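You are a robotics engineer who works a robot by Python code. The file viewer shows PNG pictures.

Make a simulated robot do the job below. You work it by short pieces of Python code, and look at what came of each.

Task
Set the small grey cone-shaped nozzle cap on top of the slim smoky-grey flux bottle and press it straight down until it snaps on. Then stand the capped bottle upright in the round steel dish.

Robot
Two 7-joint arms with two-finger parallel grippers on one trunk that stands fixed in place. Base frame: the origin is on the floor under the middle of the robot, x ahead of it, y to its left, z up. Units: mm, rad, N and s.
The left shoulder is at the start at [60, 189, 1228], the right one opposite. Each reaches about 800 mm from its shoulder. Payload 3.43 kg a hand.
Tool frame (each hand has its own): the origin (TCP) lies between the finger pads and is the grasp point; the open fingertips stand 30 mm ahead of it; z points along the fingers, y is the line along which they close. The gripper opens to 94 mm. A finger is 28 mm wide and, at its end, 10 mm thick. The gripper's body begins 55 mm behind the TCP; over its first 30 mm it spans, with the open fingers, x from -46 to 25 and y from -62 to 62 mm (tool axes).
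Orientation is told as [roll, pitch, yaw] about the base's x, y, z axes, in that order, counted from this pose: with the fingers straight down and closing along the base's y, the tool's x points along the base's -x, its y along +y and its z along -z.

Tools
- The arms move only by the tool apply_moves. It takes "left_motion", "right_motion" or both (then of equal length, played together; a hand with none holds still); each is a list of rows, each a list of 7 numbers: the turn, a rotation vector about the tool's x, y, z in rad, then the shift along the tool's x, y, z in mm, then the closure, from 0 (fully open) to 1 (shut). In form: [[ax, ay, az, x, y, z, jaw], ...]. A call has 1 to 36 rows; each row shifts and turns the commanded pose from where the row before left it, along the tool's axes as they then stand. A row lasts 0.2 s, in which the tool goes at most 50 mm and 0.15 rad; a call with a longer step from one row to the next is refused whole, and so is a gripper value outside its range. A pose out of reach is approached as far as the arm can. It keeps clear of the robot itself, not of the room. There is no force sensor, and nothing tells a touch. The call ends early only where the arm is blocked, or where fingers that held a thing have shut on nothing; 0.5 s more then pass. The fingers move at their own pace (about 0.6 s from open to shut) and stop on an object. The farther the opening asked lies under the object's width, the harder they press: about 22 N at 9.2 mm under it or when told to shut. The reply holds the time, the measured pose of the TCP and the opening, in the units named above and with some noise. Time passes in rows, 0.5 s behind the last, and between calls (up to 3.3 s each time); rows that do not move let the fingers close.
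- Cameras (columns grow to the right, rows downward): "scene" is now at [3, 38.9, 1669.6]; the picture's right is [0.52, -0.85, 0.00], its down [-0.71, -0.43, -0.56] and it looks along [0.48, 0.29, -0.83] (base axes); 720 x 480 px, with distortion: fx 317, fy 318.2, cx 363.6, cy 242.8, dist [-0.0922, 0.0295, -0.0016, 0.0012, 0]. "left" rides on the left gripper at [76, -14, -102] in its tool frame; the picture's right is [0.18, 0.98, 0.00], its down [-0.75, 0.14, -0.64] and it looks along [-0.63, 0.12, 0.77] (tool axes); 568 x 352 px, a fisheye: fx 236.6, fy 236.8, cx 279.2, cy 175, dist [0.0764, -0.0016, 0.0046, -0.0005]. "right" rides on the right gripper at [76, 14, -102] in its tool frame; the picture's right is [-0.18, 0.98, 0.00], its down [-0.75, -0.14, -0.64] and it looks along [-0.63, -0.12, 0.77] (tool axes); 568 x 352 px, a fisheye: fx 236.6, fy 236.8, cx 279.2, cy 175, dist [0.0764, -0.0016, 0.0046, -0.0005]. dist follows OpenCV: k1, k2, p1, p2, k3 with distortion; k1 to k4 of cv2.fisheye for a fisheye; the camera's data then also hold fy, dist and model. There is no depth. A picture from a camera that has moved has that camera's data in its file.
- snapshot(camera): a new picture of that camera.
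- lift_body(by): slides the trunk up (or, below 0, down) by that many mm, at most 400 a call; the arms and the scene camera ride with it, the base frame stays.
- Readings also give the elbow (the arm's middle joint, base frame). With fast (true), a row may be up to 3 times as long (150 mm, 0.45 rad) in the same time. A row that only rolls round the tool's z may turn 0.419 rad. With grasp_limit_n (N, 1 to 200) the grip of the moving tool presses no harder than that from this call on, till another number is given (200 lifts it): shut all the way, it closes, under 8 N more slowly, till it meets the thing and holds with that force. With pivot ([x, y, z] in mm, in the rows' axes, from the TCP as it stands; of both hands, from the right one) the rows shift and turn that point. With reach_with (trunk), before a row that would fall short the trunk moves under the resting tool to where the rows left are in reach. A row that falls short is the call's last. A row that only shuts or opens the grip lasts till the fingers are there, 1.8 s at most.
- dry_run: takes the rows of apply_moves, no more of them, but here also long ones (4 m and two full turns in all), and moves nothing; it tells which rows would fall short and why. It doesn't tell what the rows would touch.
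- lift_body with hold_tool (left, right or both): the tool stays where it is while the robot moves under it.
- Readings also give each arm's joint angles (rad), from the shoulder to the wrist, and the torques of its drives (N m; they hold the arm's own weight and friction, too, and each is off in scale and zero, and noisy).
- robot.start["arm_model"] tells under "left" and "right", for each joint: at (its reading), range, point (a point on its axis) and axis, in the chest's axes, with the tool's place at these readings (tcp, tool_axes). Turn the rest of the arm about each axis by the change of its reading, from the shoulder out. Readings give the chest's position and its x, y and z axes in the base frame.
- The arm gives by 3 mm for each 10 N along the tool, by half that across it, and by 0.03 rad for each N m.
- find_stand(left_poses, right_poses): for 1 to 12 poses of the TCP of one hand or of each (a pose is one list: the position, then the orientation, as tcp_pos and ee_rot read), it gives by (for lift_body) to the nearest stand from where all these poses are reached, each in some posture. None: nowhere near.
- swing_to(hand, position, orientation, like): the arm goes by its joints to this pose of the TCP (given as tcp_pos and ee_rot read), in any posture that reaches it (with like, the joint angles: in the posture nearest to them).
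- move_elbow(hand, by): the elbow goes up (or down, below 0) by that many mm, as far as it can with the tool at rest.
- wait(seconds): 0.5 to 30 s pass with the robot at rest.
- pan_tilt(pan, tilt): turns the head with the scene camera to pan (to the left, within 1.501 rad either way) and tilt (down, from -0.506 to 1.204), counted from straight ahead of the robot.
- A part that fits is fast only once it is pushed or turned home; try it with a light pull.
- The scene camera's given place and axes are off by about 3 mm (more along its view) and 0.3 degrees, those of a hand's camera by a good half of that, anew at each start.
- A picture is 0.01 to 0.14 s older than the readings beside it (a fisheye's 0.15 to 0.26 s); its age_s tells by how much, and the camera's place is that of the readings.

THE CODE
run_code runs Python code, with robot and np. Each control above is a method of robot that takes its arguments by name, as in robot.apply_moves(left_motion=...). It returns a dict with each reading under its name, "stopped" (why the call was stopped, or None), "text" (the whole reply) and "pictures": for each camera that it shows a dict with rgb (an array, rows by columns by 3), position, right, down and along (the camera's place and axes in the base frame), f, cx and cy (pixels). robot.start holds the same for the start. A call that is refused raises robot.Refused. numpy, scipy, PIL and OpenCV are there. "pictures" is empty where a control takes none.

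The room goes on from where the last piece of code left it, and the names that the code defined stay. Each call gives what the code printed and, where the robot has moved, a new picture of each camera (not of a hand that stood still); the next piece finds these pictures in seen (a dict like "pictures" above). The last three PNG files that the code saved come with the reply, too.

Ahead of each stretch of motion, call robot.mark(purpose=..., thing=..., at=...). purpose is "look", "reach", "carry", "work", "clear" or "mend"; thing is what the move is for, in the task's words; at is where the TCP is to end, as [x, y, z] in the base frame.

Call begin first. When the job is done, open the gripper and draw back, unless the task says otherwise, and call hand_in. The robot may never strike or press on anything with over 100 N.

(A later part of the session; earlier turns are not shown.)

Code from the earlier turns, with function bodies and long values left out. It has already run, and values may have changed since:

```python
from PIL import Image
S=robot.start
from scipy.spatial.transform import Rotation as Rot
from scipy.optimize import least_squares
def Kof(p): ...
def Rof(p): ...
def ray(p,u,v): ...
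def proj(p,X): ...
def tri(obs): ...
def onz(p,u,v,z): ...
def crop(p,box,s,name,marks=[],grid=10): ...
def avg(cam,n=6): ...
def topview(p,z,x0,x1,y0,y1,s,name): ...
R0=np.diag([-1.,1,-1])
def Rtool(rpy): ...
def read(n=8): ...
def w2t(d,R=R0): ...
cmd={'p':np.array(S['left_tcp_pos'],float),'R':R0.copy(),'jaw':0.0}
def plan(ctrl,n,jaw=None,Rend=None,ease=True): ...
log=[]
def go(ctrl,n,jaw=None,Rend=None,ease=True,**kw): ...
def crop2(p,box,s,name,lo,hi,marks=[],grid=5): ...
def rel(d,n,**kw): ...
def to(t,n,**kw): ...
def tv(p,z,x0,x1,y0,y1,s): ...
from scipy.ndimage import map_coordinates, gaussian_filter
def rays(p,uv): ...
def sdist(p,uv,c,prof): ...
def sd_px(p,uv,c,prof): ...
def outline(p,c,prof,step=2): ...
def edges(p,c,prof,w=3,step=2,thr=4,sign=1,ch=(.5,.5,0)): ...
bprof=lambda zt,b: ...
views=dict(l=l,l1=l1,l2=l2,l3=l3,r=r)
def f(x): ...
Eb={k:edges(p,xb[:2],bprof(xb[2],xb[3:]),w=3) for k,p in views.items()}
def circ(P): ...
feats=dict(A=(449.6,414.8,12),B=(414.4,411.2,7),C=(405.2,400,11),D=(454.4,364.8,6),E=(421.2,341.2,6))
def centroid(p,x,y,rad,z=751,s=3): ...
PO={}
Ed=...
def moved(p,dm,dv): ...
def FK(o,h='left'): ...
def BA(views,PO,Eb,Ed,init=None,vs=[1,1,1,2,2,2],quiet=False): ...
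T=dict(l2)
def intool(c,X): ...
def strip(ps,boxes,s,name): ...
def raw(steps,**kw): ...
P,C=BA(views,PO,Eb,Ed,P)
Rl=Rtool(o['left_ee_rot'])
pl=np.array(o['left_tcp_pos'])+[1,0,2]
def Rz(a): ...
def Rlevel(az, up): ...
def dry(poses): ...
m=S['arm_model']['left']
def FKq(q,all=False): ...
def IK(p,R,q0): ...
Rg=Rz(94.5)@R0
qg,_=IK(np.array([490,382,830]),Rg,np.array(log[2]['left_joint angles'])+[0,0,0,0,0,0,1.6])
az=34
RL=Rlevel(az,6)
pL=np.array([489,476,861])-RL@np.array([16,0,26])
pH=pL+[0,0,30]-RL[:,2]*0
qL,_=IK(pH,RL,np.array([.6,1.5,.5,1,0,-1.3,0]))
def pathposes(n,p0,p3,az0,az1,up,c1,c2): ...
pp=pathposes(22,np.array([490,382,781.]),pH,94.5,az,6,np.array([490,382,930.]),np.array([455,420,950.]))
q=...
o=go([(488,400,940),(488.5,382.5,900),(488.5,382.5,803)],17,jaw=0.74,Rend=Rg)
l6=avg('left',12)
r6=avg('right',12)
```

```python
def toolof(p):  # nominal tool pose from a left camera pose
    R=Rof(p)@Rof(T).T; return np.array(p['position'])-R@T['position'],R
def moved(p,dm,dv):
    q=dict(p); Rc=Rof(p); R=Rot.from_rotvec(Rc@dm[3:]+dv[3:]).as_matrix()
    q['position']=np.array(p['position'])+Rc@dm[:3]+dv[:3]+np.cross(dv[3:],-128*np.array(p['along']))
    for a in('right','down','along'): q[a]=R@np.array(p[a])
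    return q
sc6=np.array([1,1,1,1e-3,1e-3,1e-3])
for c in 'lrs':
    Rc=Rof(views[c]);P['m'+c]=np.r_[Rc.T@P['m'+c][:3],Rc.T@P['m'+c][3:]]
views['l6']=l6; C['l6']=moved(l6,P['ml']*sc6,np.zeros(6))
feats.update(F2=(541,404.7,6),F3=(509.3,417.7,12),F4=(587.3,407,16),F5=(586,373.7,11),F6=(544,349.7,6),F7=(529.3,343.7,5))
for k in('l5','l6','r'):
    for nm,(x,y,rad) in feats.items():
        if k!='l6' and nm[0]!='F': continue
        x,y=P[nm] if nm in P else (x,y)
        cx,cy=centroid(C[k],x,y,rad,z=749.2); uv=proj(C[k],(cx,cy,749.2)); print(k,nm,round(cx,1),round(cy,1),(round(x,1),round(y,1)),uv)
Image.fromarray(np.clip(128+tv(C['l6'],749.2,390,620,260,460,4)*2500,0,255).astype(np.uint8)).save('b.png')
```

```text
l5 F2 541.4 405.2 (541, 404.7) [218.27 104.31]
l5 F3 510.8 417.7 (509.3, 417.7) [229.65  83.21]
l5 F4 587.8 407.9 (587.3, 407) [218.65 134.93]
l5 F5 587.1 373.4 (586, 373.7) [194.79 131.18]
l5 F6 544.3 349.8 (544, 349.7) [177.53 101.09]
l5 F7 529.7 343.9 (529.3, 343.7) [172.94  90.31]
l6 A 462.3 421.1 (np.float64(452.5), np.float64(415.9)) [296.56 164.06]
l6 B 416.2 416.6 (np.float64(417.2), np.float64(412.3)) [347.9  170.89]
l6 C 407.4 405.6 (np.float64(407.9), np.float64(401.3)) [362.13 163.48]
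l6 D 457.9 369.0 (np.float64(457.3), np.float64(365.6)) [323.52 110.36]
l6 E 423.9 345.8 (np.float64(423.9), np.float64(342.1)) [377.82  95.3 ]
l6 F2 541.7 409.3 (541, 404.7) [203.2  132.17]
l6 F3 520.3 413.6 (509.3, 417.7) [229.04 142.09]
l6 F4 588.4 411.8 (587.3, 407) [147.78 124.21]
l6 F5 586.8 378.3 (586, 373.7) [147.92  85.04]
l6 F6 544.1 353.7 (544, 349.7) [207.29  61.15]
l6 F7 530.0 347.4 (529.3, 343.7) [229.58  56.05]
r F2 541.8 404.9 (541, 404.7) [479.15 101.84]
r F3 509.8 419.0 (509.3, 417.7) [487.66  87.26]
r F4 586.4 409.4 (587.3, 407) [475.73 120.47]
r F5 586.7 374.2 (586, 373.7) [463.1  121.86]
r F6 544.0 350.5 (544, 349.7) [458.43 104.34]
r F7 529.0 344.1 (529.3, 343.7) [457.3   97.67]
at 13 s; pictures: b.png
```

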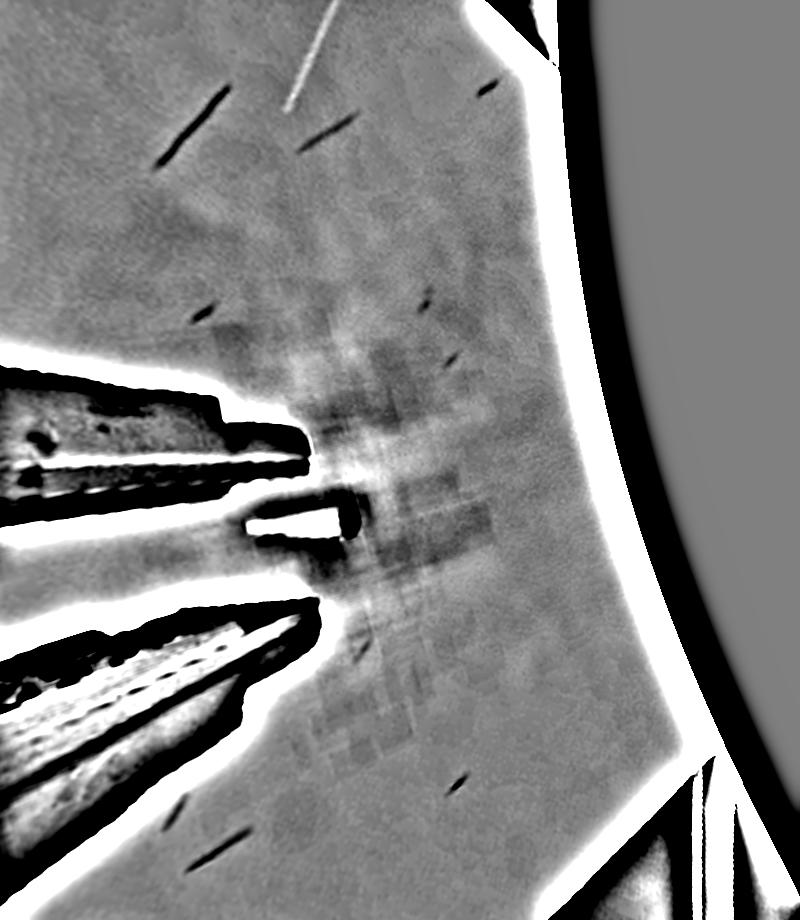

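```python
for k in('l5','l6','r'):
    for nm,(x,y,rad) in feats.items():
        if k!='l6' and nm[0]!='F': continue
        if k=='l6' and nm in('A','F3'): continue
        x,y=P[nm] if nm in P else (x,y)
        cx,cy=centroid(C[k],x,y,rad,z=749.2); PO[(k,nm)]=(proj(C[k],(cx,cy,749.2)),.45)
P,C=BA(views,PO,Eb,Ed,P,vs=[1.2,1.2,1.2,2,2,2])
zt=P['zt'][0]
for k,a,b in [('l5',(187.5,63.8),(209.8,63.7)),('r',(471.8,80),(481.2,78.3)),('l6',(278.4,103.8),(272.9,132.9))]:
    c=C[k];A,B=onz(c,*a,zt+5.15),onz(c,*b,zt+2.1);d=B-A;print(A,B,np.linalg.norm(d),np.degrees(np.arctan2(d[1],d[0])))
print('in tool',intool(c,A),intool(c,B),'table',intool(c,[*A[:2],zt]),intool(c,[*B[:2],zt]))
for k,o in zip(['l','l1','l2','l3','l5','l6'],[S,log[0],log[1],log[2],log[4],log[5]]):
    p,R=toolof(C[k]);print(k,p,Rot.from_matrix(R@R0.T).as_euler('xyz')*1000,'minus FK',p-FK(o)[0],'minus read',p-o['left_tcp_pos'])
```

```text
zt [749.12] +- [1.62]
cap [482.29 368.95  25.26] +- [0.86 0.91 0.43]
bot [488.39 477.85] +- [0.88 1.09]
b [ 14.97  86.09  12.16 103.1    5.34 111.78] +- [0.08 0.9  0.16 0.62 0.29 0.55]
bbz [7.2] +- [0.55]
dish [418.1  532.34  45.23  28.08] +- [0.91 1.32 0.26 0.58]
ml [ 1.66 -0.32  0.14 -6.11 -2.17 -1.32] +- [0.94 0.94 0.97 1.96 1.8  1.81]
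mr [-0.32 -0.15 -0.42  0.01  0.75 -1.1 ] +- [1.14 1.06 1.12 1.77 1.84 1.92]
ms [-1.12 -0.61 -0.19  1.28 -2.35  0.33] +- [2.73 2.63 2.99 2.78 2.89 3.96]
vl [-0.57  0.63 -0.41  1.03  1.01 -0.12] +- [1.02 0.92 1.03 1.96 1.94 1.86]
vl1 [ 0.65  1.   -0.25 -2.34 -3.31  0.46] +- [0.6  0.67 0.64 2.19 2.35 1.46]
vl2 [-0.22  0.09 -0.1  -2.72 -2.35  0.71] +- [0.59 0.66 0.66 2.2  2.01 1.42]
vl3 [ 0.58  0.97  2.63  1.2  -1.28 -0.84] +- [0.59 0.66 0.71 1.84 1.77 1.46]
vr [-0.44 -0.25  0.22 -0.02 -0.04  1.48] +- [1.09 1.12 1.1  1.82 1.83 2.  ]
vs [-0.04  0.18  0.08  0.54 -0.01  0.21] +- [1.18 1.19 1.19 1.96 1.91 1.97]
vl5 [ 0.16 -2.22 -0.38  0.36  0.46 -0.41] +- [0.68 0.86 0.81 1.72 1.85 1.71]
vl6 [-0.1  -1.12 -0.71 -0.6  -0.52 -0.3 ] +- [1.05 1.21 0.74 2.03 1.95 1.72]
rms 0.6947823820577053
[490.3  366.95 754.27] [488.04 393.48 751.22] 26.801953533928817 94.8650082665019
[490.24 368.6  754.27] [488.51 394.93 751.22] 26.566371014187073 93.75154944313593
[490.2  368.27 754.27] [487.91 393.24 751.22] 25.25896244947247 95.25135470248362
in tool [13.11 -2.68 49.02] [-11.94  -2.21  52.15] table [13.13 -2.69 54.17] [-11.94  -2.22  54.25]
l [ 258.79  371.33 1050.84] [-1.35 -4.01 -0.9 ] minus FK [ 1.42  3.37 -0.34] minus read [-0.61  1.93  0.04]
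l1 [479.91 365.54 848.82] [-2.03 -9.58  3.22] minus FK [ 0.71  4.03 -2.57] minus read [0.81 3.54 0.82]
l2 [482.56 369.16 812.41] [-4.07 -6.81  2.34] minus FK [ 1.42  2.67 -1.48] minus read [-0.14  1.46  0.31]
l3 [481.94 369.84 788.16] [-1.44 -4.92  3.47] minus FK [1.53 3.08 0.87] minus read [1.44 0.84 2.46]
l5 [485.12 476.36 928.77] [-3.36 -2.21  2.98] minus FK [ 0.53  1.74 -1.26] minus read [-0.08  0.36  1.87]
l6 [486.62 380.98 803.31] [   1.11   -3.44 1643.65] minus FK [ 0.94  1.57 -2.27] minus read [ 0.92  0.18 -1.79]
at 13 s; pictures: none, as the robot has not moved
```

```python
o=rel((0.9,3.1,-23),5,jaw=0.81)
print(FK(o))
l7=avg('left',12); r7=avg('right',12)
def locate(p,use,guess=np.zeros(6),extra=None):
    c=moved(p,P['ml']*sc6,guess*sc6);zt=P['zt'][0]
    for it in range(2):
        ob={nm:proj(c,(*centroid(c,*P[nm],feats[nm][2],z=zt),zt)) for nm in use}
        def f(v):
            c=moved(p,P['ml']*sc6,v*sc6)
            return np.concatenate([(proj(c,[*P[nm],zt])-uv)/.35 for nm,uv in ob.items()]+[v/[1.5,1.5,1.5,2,2,2]])
        x=least_squares(f,guess,loss='soft_l1');c=moved(p,P['ml']*sc6,x.x*sc6)
    print('dv',x.x,'res',x.fun[:-6]*.35);return c
c7=locate(l7,['C','E','F4','F5','F6','F7'])
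print('tool',toolof(c7)[0],'cap in tool',intool(c7,A),intool(c7,B),'table',intool(c7,[*A[:2],zt]))
crop2(l7,(245,95,320,170),13,'a.png',10,200,grid=10,marks=proj(c7,[A,B]))
crop(r7,(450,55,510,110),15,'b.png')
```

```text
cmd [489.4 385.6 780. ] | stopped None | t 14.6 tcp [488.7, 384.6, 780.2] [-0.001, 0.001, 1.653] w 18.0
  q [0.428, 1.377, 0.286, 0.99, 0.003, 0.487, 1.222] tau [0.22, -17.43, -8.69, -2.99, -0.03, -0.08, 0.0] chest [2.9, 1.7, 1228.1]
(array([487.49, 383.36, 781.88]), array([  -0.89,    0.98, 1652.69]))
dv [ 0.03 -0.98  2.66 -0.06 -1.16 -0.95] res [-0.13 -0.09  0.08 -0.13 -0.07  0.12 -0.88 -1.    0.03  0.04  0.52  1.25]
tool [488.9  384.85 781.42] cap in tool [16.76  0.14 27.06] [-8.29  0.4  30.23] table [16.79  0.16 32.21]
at 15 s; pictures: scene, left, a.png, b.png
```

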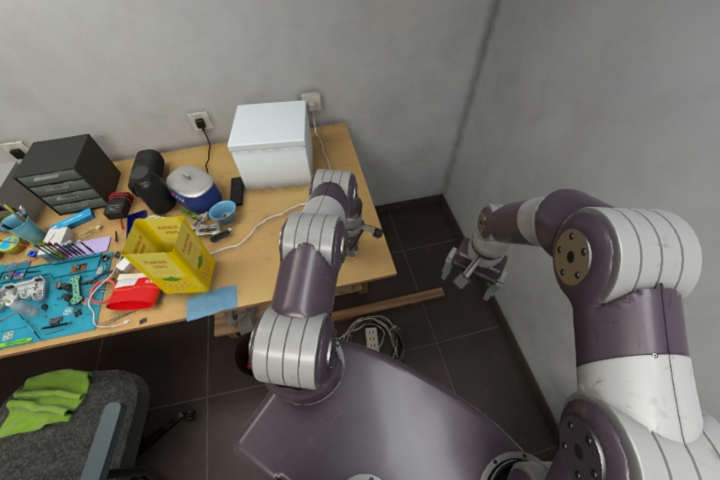

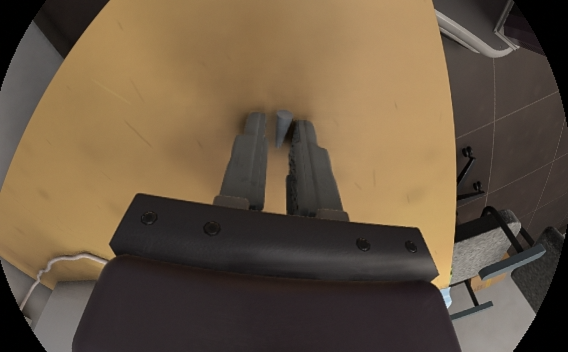

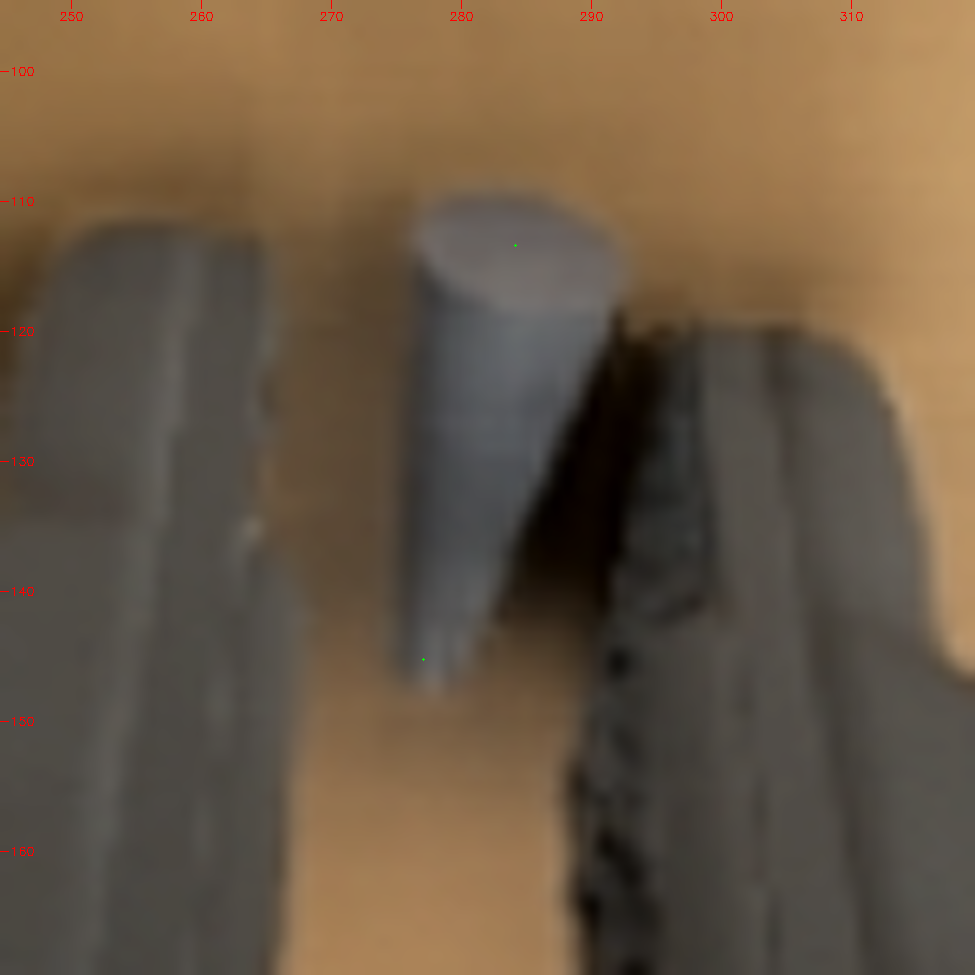

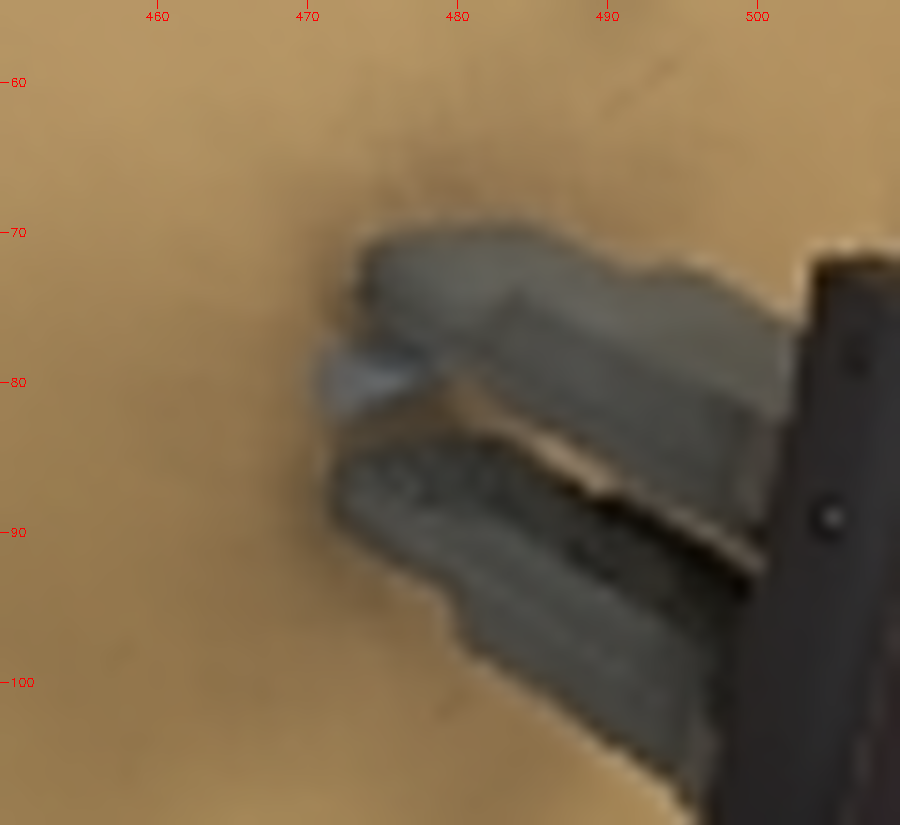

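```python
o=raw([((0.5,0,-1.8),.81),((0,0,0),.81),((0,0,0),1.0)],grasp_limit_n=6)
w0=o['left_grip_width']; la=robot.snapshot(camera='left')['pictures']['left']
o=robot.wait(seconds=0.7); print(o['clock'],o['left_grip_width'],o['left_joint torques'],FK(o)); log.append(o)
lb=robot.snapshot(camera='left')['pictures']['left']
if o['left_grip_width']<6.5:
    print('creeping: let go'); raw([((0,0,0),.81)])
def strip2(ps,b,s,name,lo=10,hi=200,marks=[]):
    ims=[]
    for p in ps:
        crop2(p,b,s,name,lo,hi,grid=10,marks=marks); ims.append(np.array(Image.open(name)))
    Image.fromarray(np.hstack(ims)).save(name)
strip2([l7,la,lb],(258,98,308,160),10,'a.png')
```

```text
cmd [489.9 385.6 778.2] | stopped None | t 15.8 tcp [489.2, 383.6, 780.8] [0.001, -0.001, 1.653] w 8.4
  q [0.428, 1.382, 0.283, 0.984, 0.0, 0.49, 1.225] tau [0.65, -15.42, -7.97, -2.88, -0.04, -0.18, -0.05] FK (array([488.18, 383.67, 781.96]), array([  -1.89,   -1.14, 1652.94]))
16.5 8.4 [0.67, -15.5, -8.06, -2.93, -0.1, -0.16, 0.0] (array([488.14, 383.72, 781.96]), array([  -1.89,   -1.14, 1653.04]))
at 17 s; pictures: scene, left, a.png
```

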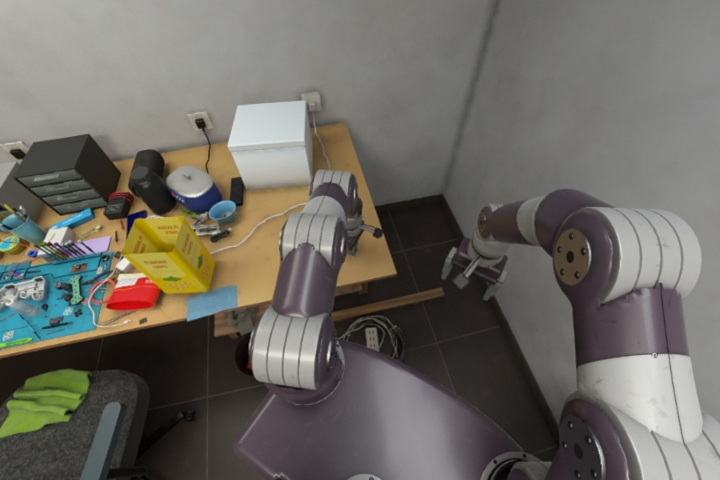

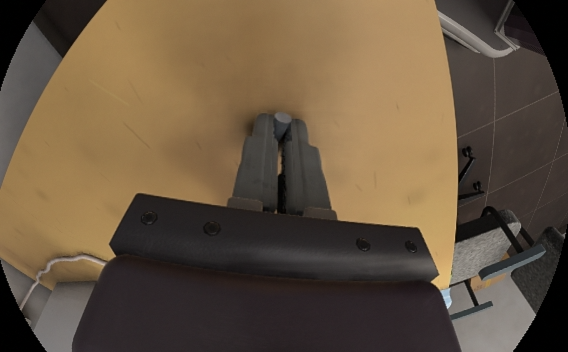

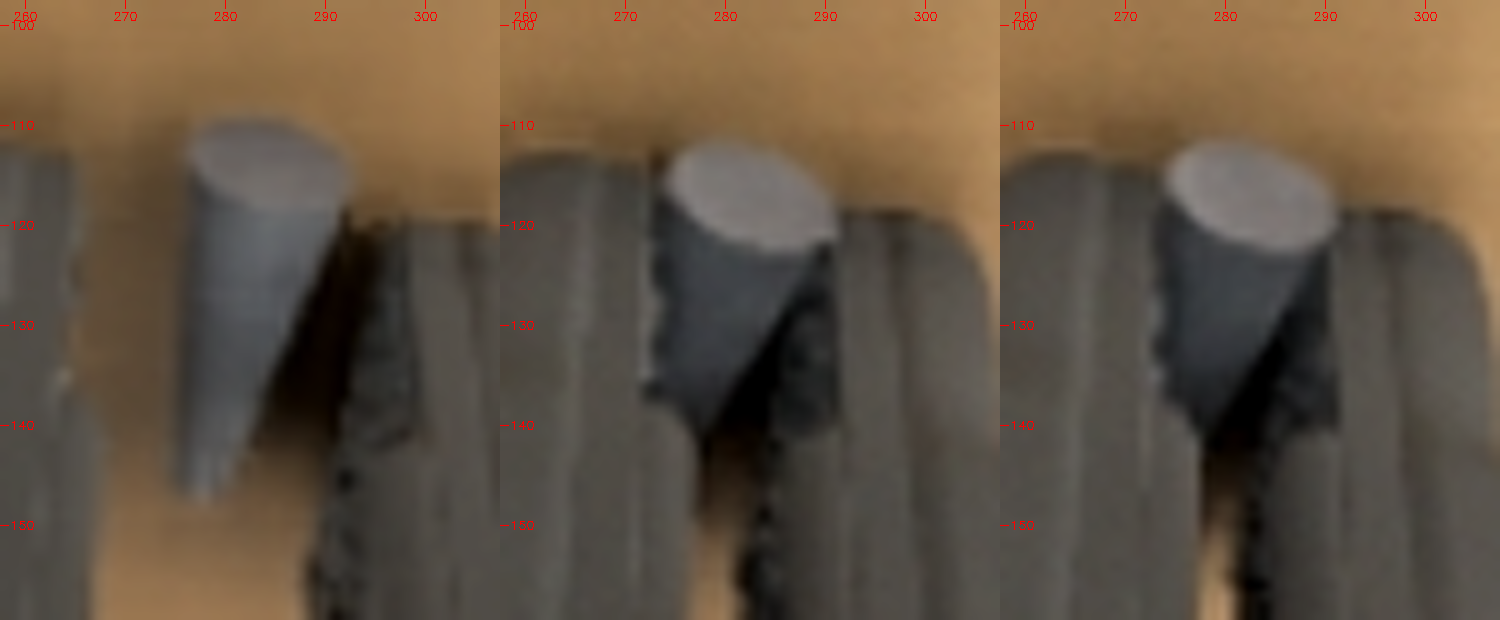

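```python
l8=avg('left',16); r8=avg('right',16)
strip2([l7,l8],(264,102,302,152),18,'a.png',10,160)
strip2([r7,r8],(463,66,493,96),22,'b.png',10,190)
c8=locate(l8,['C','E','F4','F5','F6','F7']);print(toolof(c8)[0],intool(c8,[*A[:2],zt]))
```

```text
dv [ 0.38  0.7  -0.84  0.1  -2.19  0.25] res [-0.04 -0.21  0.03 -0.32 -0.18  0.03 -0.72 -0.56  0.66  0.6   0.07  0.64]
[488.96 384.97 779.13] [16.94  0.18 29.9 ]
at 17 s; pictures: a.png, b.png
```

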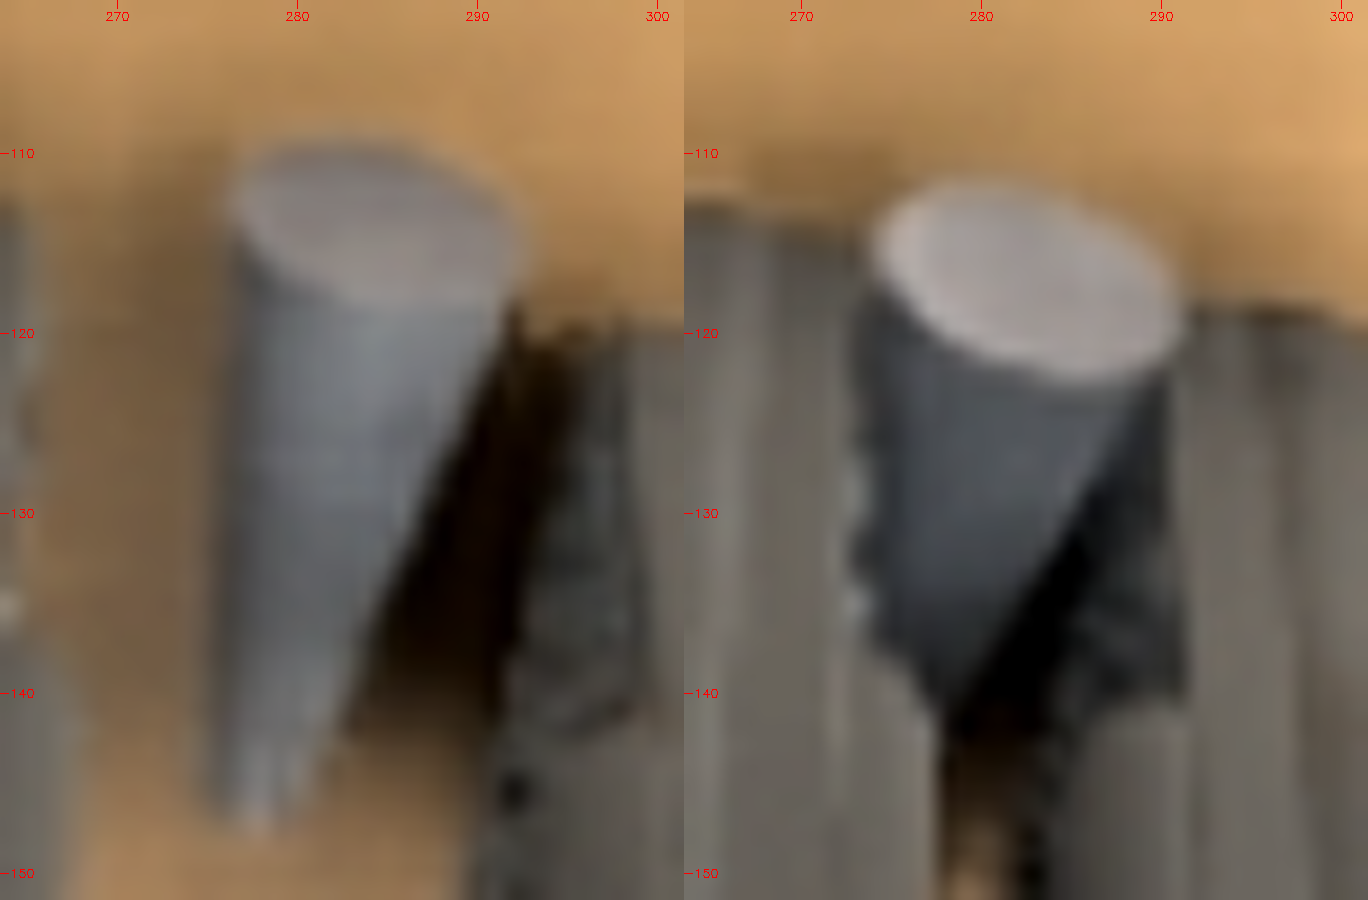

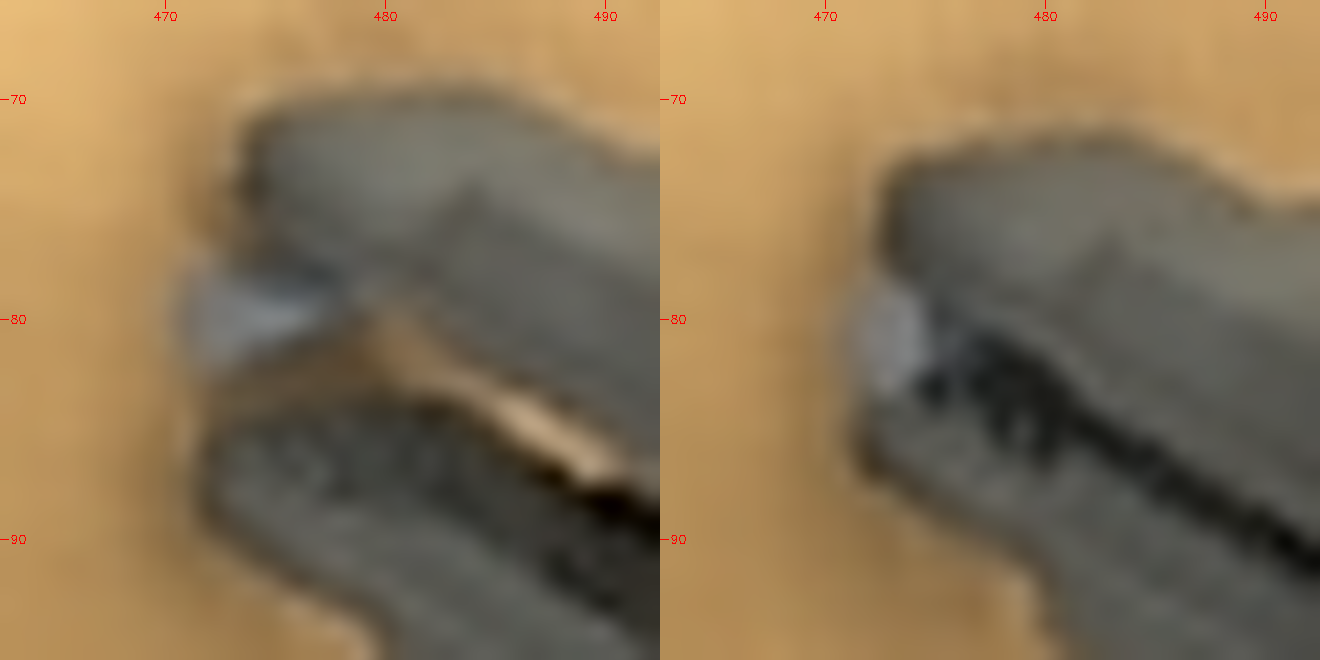

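```python
def axis(pit,yaw):  # base->tip in tool frame
    pit,yaw=np.radians([pit,yaw]);return np.array([-np.cos(pit)*np.cos(yaw),np.cos(pit)*np.sin(yaw),np.sin(pit)])
def circle(c,a,r,n=48):
    e1=np.cross(a,[0,1,0.]);e1/=np.linalg.norm(e1);e2=np.cross(a,e1);t=np.linspace(0,2*np.pi,n,endpoint=False)
    return np.array(c)+r*(np.cos(t)[:,None]*e1+np.sin(t)[:,None]*e2)
def ring_edges(p,uv,w=1.6):
    g=[gaussian_filter(p['rgb'][...,i].astype(float),.4) for i in range(3)]
    tn=np.roll(uv,-1,0)-np.roll(uv,1,0);n=np.stack([tn[:,1],-tn[:,0]],1);n/=np.linalg.norm(n,axis=1)[:,None]
    if ((uv-uv.mean(0))*n).sum()<0:n=-n
    ts=np.arange(-w,w+.01,.05);out=[]
    for q,m in zip(uv,n):
        pts=q+ts[:,None]*m;v=map_coordinates(g[2],[pts[:,1],pts[:,0]],order=3,prefilter=False)
        d=-np.gradient(v,ts);i=d.argmax()
        if 1<i<len(ts)-2 and d[i]>4:out.append(pts[i])
    return np.array(out)
def ring_res(E,uv):
    c=uv.mean(0);an=np.arctan2(*(uv-c).T[::-1]);ra=np.linalg.norm(uv-c,axis=1)
    return np.linalg.norm(E-c,axis=1)-np.interp(np.arctan2(*(E-c).T[::-1]),an,ra,period=2*np.pi)
def fitbase(p,x0,z):
    x=np.array(x0,float)
    for it in range(3):
        E=ring_edges(p,proj(T,circle([x[0],x[1],z],axis(x[2],x[3]),x[4])))
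        q=least_squares(lambda x:ring_res(E,proj(T,circle([x[0],x[1],z],axis(x[2],x[3]),x[4],200))),x,loss='soft_l1',f_scale=.2);x=q.x
    print(x,len(E),np.std(q.fun));return x,E
x6,E6=fitbase(l6,[13.1,-2.7,7,1,5.2],49)
x7,E7=fitbase(l7,[16.7,0,7,0,5.2],27.06)
x8,E8=fitbase(l8,[16.5,-.7,12,-6,5.2],24.5)
cb=np.array([x8[0],x8[1],24.5]);a8=axis(x8[2],x8[3])
mk=np.vstack([proj(T,circle(cb,a8,x8[4])),proj(T,circle(cb+a8*12.5,a8,3.7,24)),proj(T,circle(cb+a8*25.2,a8,2.1,16))])
crop2(l8,(264,102,302,152),18,'a.png',10,160,marks=mk)
crop2(l7,(264,102,302,152),18,'b.png',10,160,marks=E7)
print(intool(c8,tri([(c8,*proj(T,cb)),(C['r'],472.6,80.9)])[0]), intool(c7,tri([(c7,284.3,113.7),(C['r'],471.8,80)])[0]))
```

```text
[11.79 -2.26 10.46 -4.66  4.92] 32 0.450416703954564
[15.96  0.64  2.03 -0.83  4.97] 40 0.2692687512991731
[15.49 -0.42  9.33 -4.93  5.14] 48 0.10914073735730638
[16.81 -0.66 21.75] [16.84  0.27 26.55]
at 17 s; pictures: a.png, b.png
```

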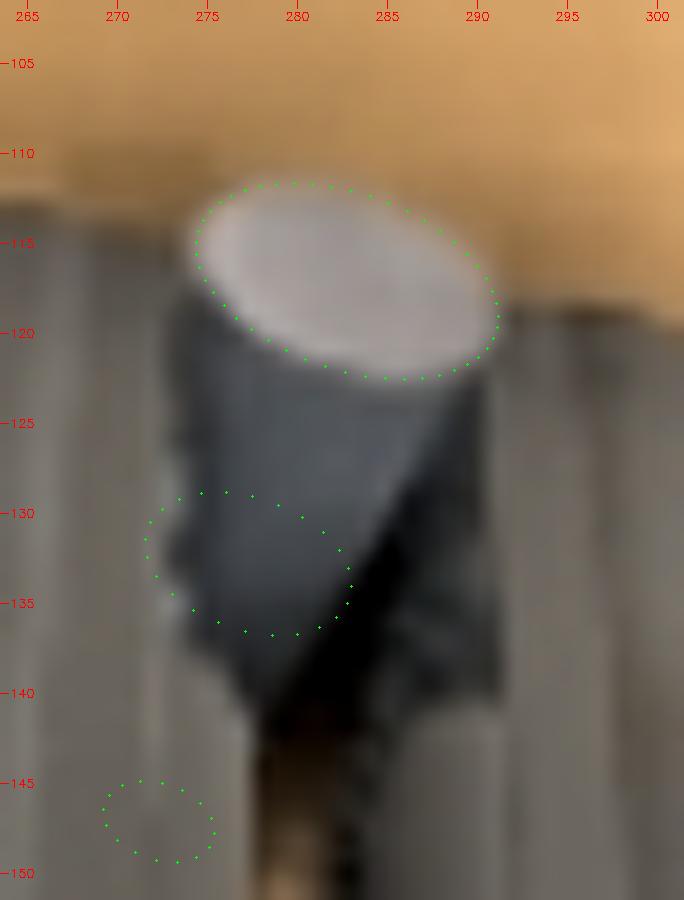

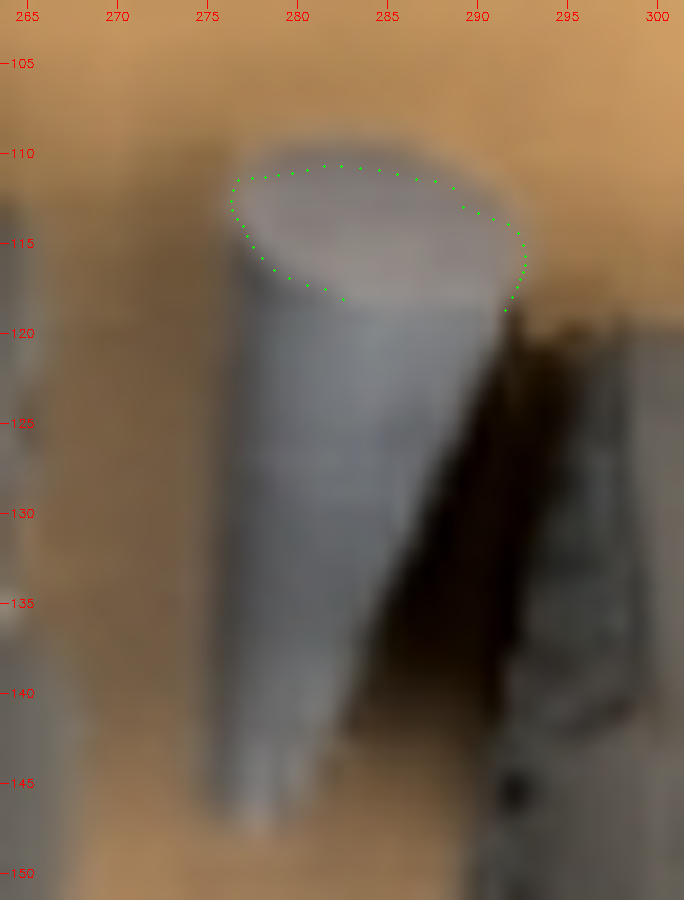

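```python
def follow(poses,jaws=None,dryrun=False,**kw):
    p=cmd['p'];R=cmd['R'];rows=[]
    for i,(q,Q) in enumerate(poses):
        rows.append([float(v) for v in list(Rot.from_matrix(R.T@Q).as_rotvec())+list(R.T@(np.array(q)-p))+[cmd['jaw'] if jaws is None else jaws[i]]]);p=np.array(q,float);R=Q
    if dryrun:
        a=np.array(rows);t=robot.dry_run(left_motion=rows)['text'];print(t,np.linalg.norm(a[:,:3],axis=1).max(),np.linalg.norm(a[:,3:6],axis=1).max());return t
    o=robot.apply_moves(left_motion=rows,**kw);cmd.update(p=p,R=R,jaw=rows[-1][6]);log.append(o)
    print('cmd',p,'| stopped',o['stopped'],'| t',o['clock'],'tcp',o['left_tcp_pos'],o['left_ee_rot'],'w',o['left_grip_width'])
    print('  q',o['left_joint angles'],'tau',o['left_joint torques'],'FK',FK(o)[0],'chest',o['chest position'])
    return o
cb=np.array([16.3,0,23.])
RL=Rlevel(34,6.5)@Rz(-5)
pL=np.array([488.4,477.8,860.9])-RL@cb
p0=cmd['p']+[0,0,12]
pp=pathposes(24,p0,pL+[0,0,25],94.5,34,6.5,np.array([490,386,930.]),np.array([455,420,950.]))
pp=[(p,R@Rz(-5*(lambda t:t*t*(3-2*t))((i+1)/24))) for i,(p,R) in enumerate(pp)]
t=follow([(p0,cmd['R'])]+pp+[(pL,RL)],dryrun=True)
assert t.startswith('every')
robot.mark(purpose='carry',thing='small grey cone-shaped nozzle cap',at=[float(v) for v in pL.round()])
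o=rel((0,0,12),3)
l9=avg('left',4); x9,_=fitbase(l9,x8,24.5)
if o['left_grip_width']>8.0 and abs(x9[0]-x8[0])<.8 and abs(x9[2]-x8[2])<4:
    o=follow(pp)
l10=avg('left',12); r10=avg('right',12)
crop(l10,(235,30,325,160),8,'a.png');crop(r10,(440,20,568,140),8,'b.png')
```

```text
every row is in reach 0.12262525425134882 25.000000000000004
cmd [489.9 385.6 790.2] | stopped None | t 17.5 tcp [488.4, 384.3, 791.1] [0.003, 0.001, 1.653] w 8.4
  q [0.426, 1.34, 0.293, 1.018, 0.0, 0.489, 1.227] tau [0.32, -17.08, -9.28, -3.23, -0.03, 0.07, -0.02] chest [2.8, 1.6, 1228.1]
[15.53 -0.47 10.19 -5.74  5.09] 48 0.10926708106418977
cmd [467.14 465.17 899.43] | stopped None | t 22.4 tcp [465.4, 462.4, 899.4] [-2.484, -1.429, 3.072] w 8.2
  q [0.595, 1.285, 0.923, 0.97, -0.003, -1.721, 0.087] tau [0.48, -13.34, -5.61, -2.15, 0.0, -1.24, 0.03] FK [465.15 461.97 902.08] chest [2.5, 1.7, 1227.8]
at 22 s; pictures: scene, left, a.png, b.png
```

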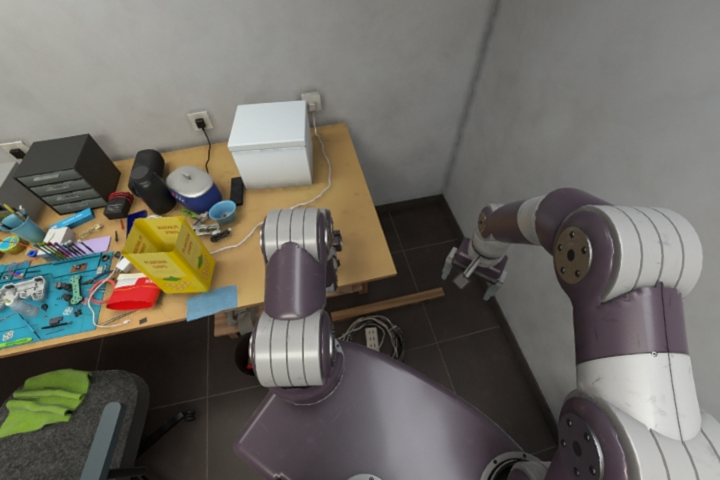

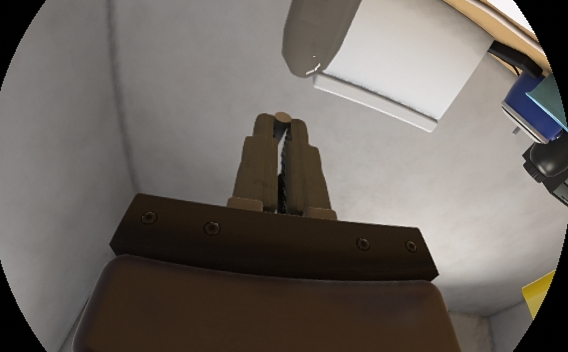

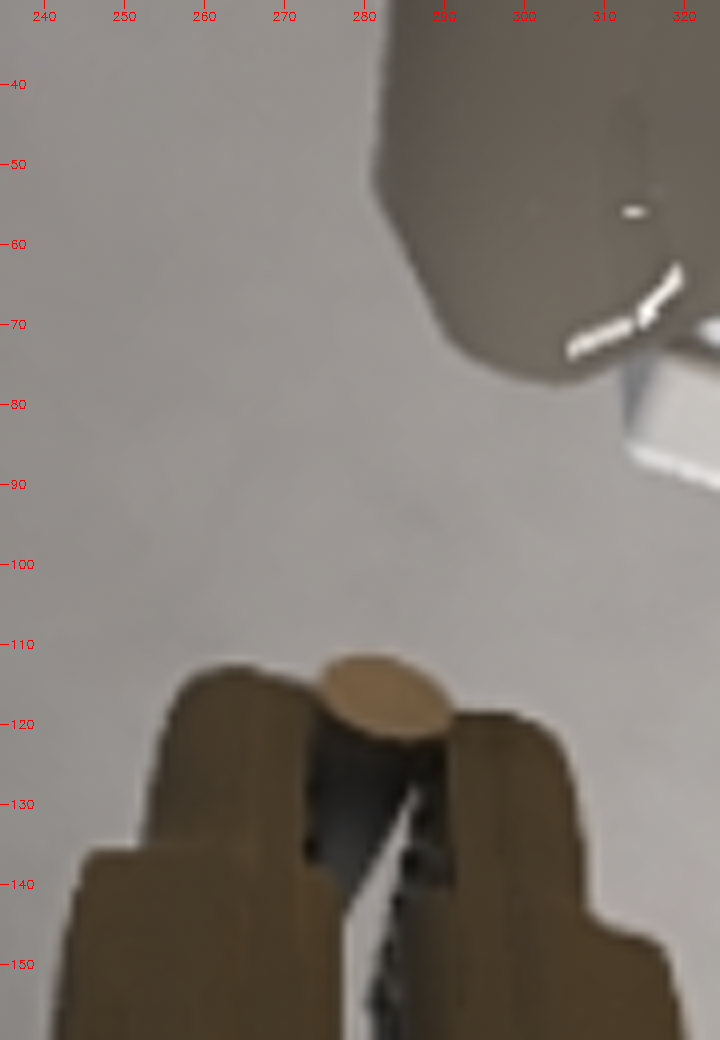

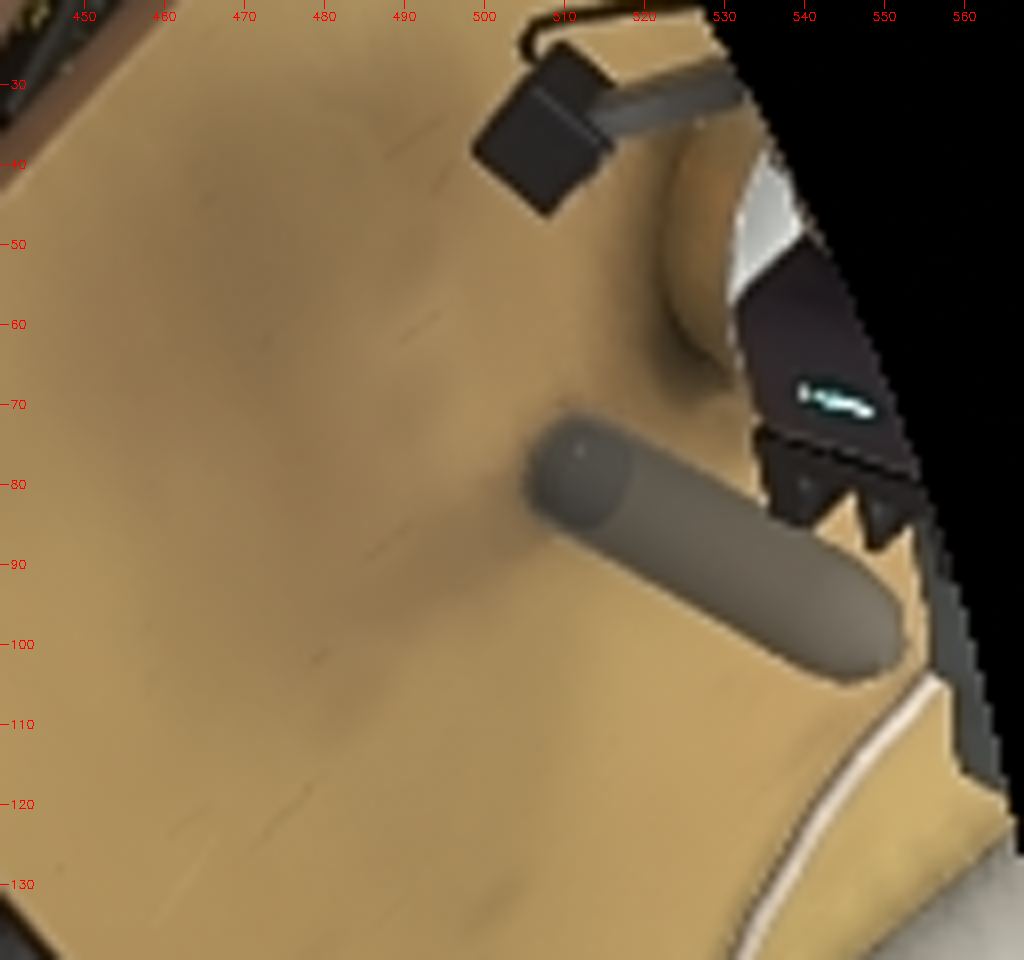

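```python
def sdist(p,uv,c,prof):
    d=rays(p,uv);o=np.array(p['position'])
    dz=np.where(abs(d[:,2])<1e-4,1e-4,d[:,2])
    a=d[:,:2]/dz[:,None]; b=o[:2]-np.array(c)-a*o[2]
    best=np.full(len(d),1e4)
    for (z0,r0),(z1,r1) in zip(prof[:-1],prof[1:]):
        m=(r1-r0)/max(z1-z0,1e-6)
        A=(a*a).sum(1); zc=-(a*b).sum(1)/A; h=np.linalg.norm(b+a*zc[:,None],axis=1)
        zz=np.where(A>m*m,zc+m*h/np.sqrt(np.maximum(A*(A-m*m),1e-12)),z1 if m>0 else z0)
        zz=np.clip(zz,z0,z1)
        v=np.linalg.norm(b+a*zz[:,None],axis=1)-(r0+m*(zz-z0))
        best=np.minimum(best,np.where((zz-o[2])/dz>0,v,1e4))
    return best
def fitbase2(p,x0,z,ch=0):
    q=dict(p);q['rgb']=p['rgb'][...,[ch,ch,ch]].astype(float)
    if ch==0: q['rgb']=(p['rgb'][...,0].astype(float)-1.0*p['rgb'][...,2])[...,None].repeat(3,2)
    return fitbase(q,x0,z)
x10,E10=fitbase2(l10,x9,24.5)
c10=moved(l10,P['ml']*sc6,np.zeros(6));prof=bprof(zt,P['b'])
def locate_b(p,w=5,vmax=200,guess=np.zeros(6)):
    c=moved(p,P['ml']*sc6,guess*sc6)
    for ww in (w,2.5):
        E=edges(c,P['bot'],prof,w=ww,step=1,ch=(.3,.3,.4),thr=5);E=E[E[:,1]<vmax]
        f=lambda v:np.r_[sd_px(moved(p,P['ml']*sc6,v*sc6),E,P['bot'],prof)[0]/.6,v/[3,3,3,3,3,3]]
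        x=least_squares(f,guess,loss='soft_l1');c=moved(p,P['ml']*sc6,x.x*sc6)
    print('dv',x.x,'rms',np.std(x.fun[:-6])*.6,len(E));return c,E
c10,E=locate_b(l10)
top=np.array([*P['bot'],zt+P['b'][5]])
print('top in tool',intool(c10,top),'tool',toolof(c10)[0],'up in tool',toolof(c10)[1][2])
crop(l10,(265,0,375,130),8,'a.png',marks=np.vstack([outline(c10,P['bot'],prof)[0],E10]))
strip2([l9,l10],(264,102,302,152),18,'b.png',10,170)
```

```text
[15.71 -0.49 10.86 -4.29  4.84] 48 0.10300702881624801
dv [-1.9  -1.66  1.15 -1.5  -1.18 -0.01] rms 0.538287463872829 189
top in tool [43.3   2.83 23.44] tool [464.32 462.85 901.26] up in tool [-0.99 -0.09  0.12]
at 22 s; pictures: a.png, b.png
```

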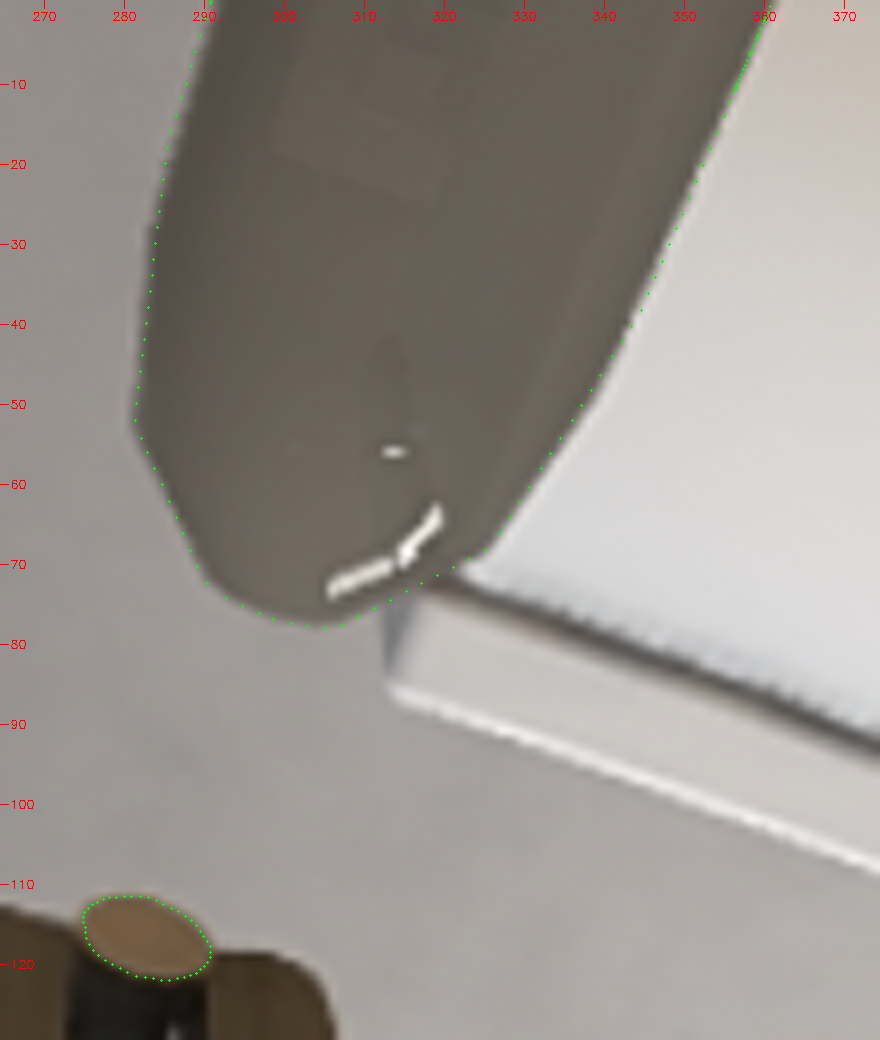

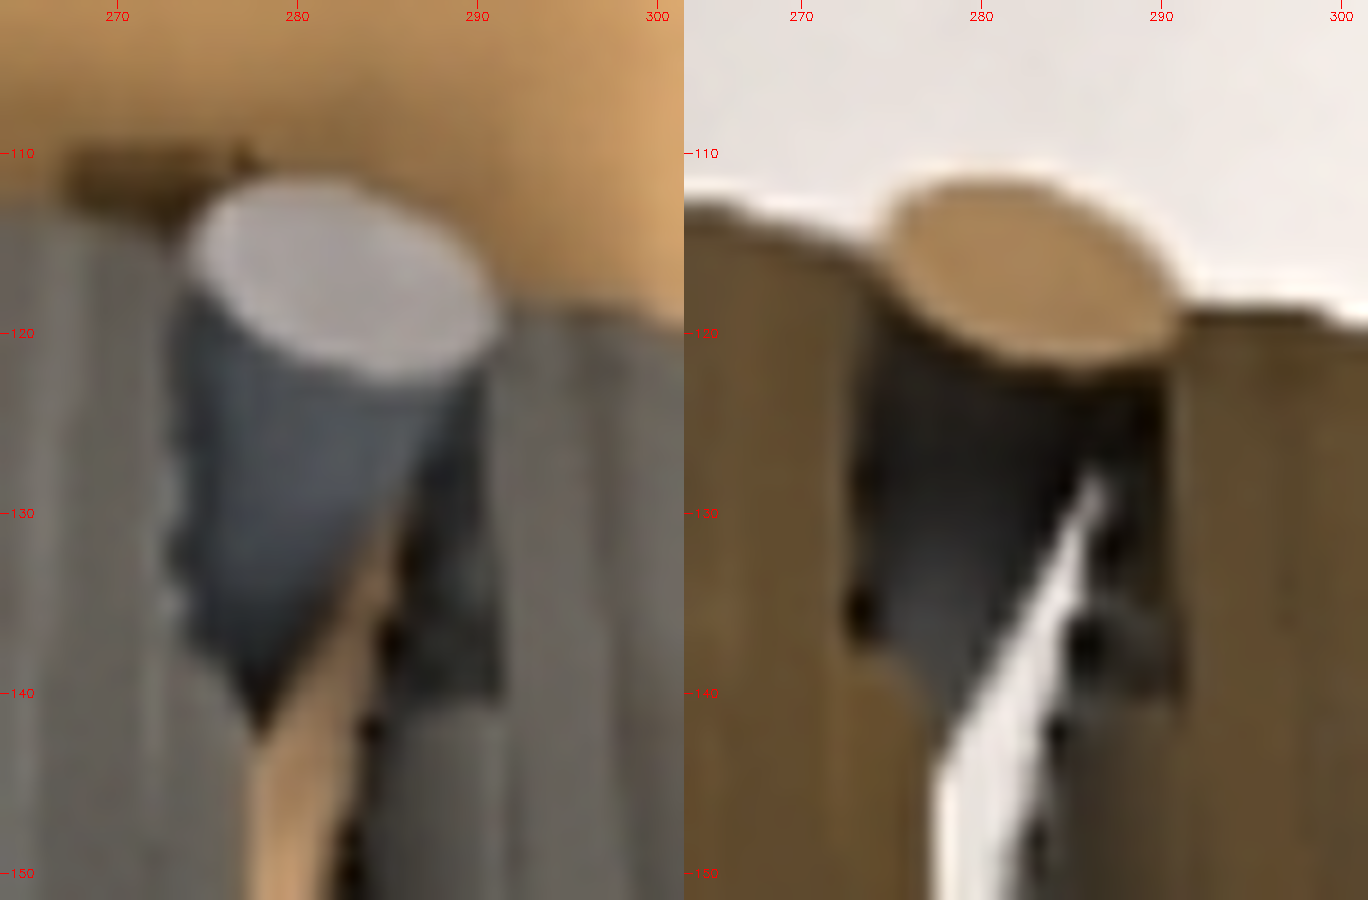

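```python
cb=np.array([16.5,-.65,22.9])
def capmove(dw,n,Rend=None,**kw):
    Rend=cmd['R'] if Rend is None else Rend
    return go([cmd['p']+cmd['R']@cb+np.array(dw,float)-Rend@cb],n,Rend=Rend,**kw)
fw=np.array([np.cos(np.radians(34)),np.sin(np.radians(34)),0]);lf=np.array([-fw[1],fw[0],0])
def offs(c,cb):
    p,R=toolof(c);d=top-(p+R@cb);print('need fwd %.2f left %.2f up %.2f'%(d@fw,d@lf,d[2]),'housing z',(p+R@[100,-7,-114])[2]-zt,'up in tool',np.degrees(np.arcsin(R[2,1:])));return d
d=offs(c10,cb)
o=capmove(d+[0,0,5.5]-1.0*fw,5,Rend=Rlevel(34,8)@Rz(-5))
l11=avg('left',12); r11=avg('right',12)
c11,E=locate_b(l11,vmax=104); offs(c11,cb)
crop(l11,(250,50,350,150),10,'a.png',marks=outline(c11,P['bot'],prof)[0])
dz=zt+P['dish'][3];t=np.linspace(0,2*np.pi,90)
rimw=np.c_[P['dish'][0]+P['dish'][2]*np.cos(t),P['dish'][1]+P['dish'][2]*np.sin(t),np.full(90,dz)]
crop(l11,(420,0,568,130),7,'b.png',marks=proj(c11,rimw))
crop(r11,(520,70,568,125),16,'c.png')
```

```text
need fwd 3.70 left 1.12 up -26.76 housing z 40.50076378537676 up in tool [-4.99  6.7 ]
cmd [468.45 467.42 877.52] | stopped None | t 24.0 tcp [468.4, 465.4, 878.9] [-2.585, -1.405, -3.114] w 8.2
  q [0.6, 1.415, 0.869, 0.864, -0.007, -1.719, 0.087] tau [-0.12, -13.71, -6.1, -2.28, 0.05, -1.27, 0.03] chest [2.4, 1.7, 1227.8]
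dv [-1.1   0.32 -1.75 -0.08 -7.55  0.03] rms 0.3703785990719389 226
need fwd 0.26 left -1.55 up -4.02 housing z 13.2262525847309 up in tool [-5.16  8.81]
at 24 s; pictures: scene, left, a.png, b.png, c.png
```

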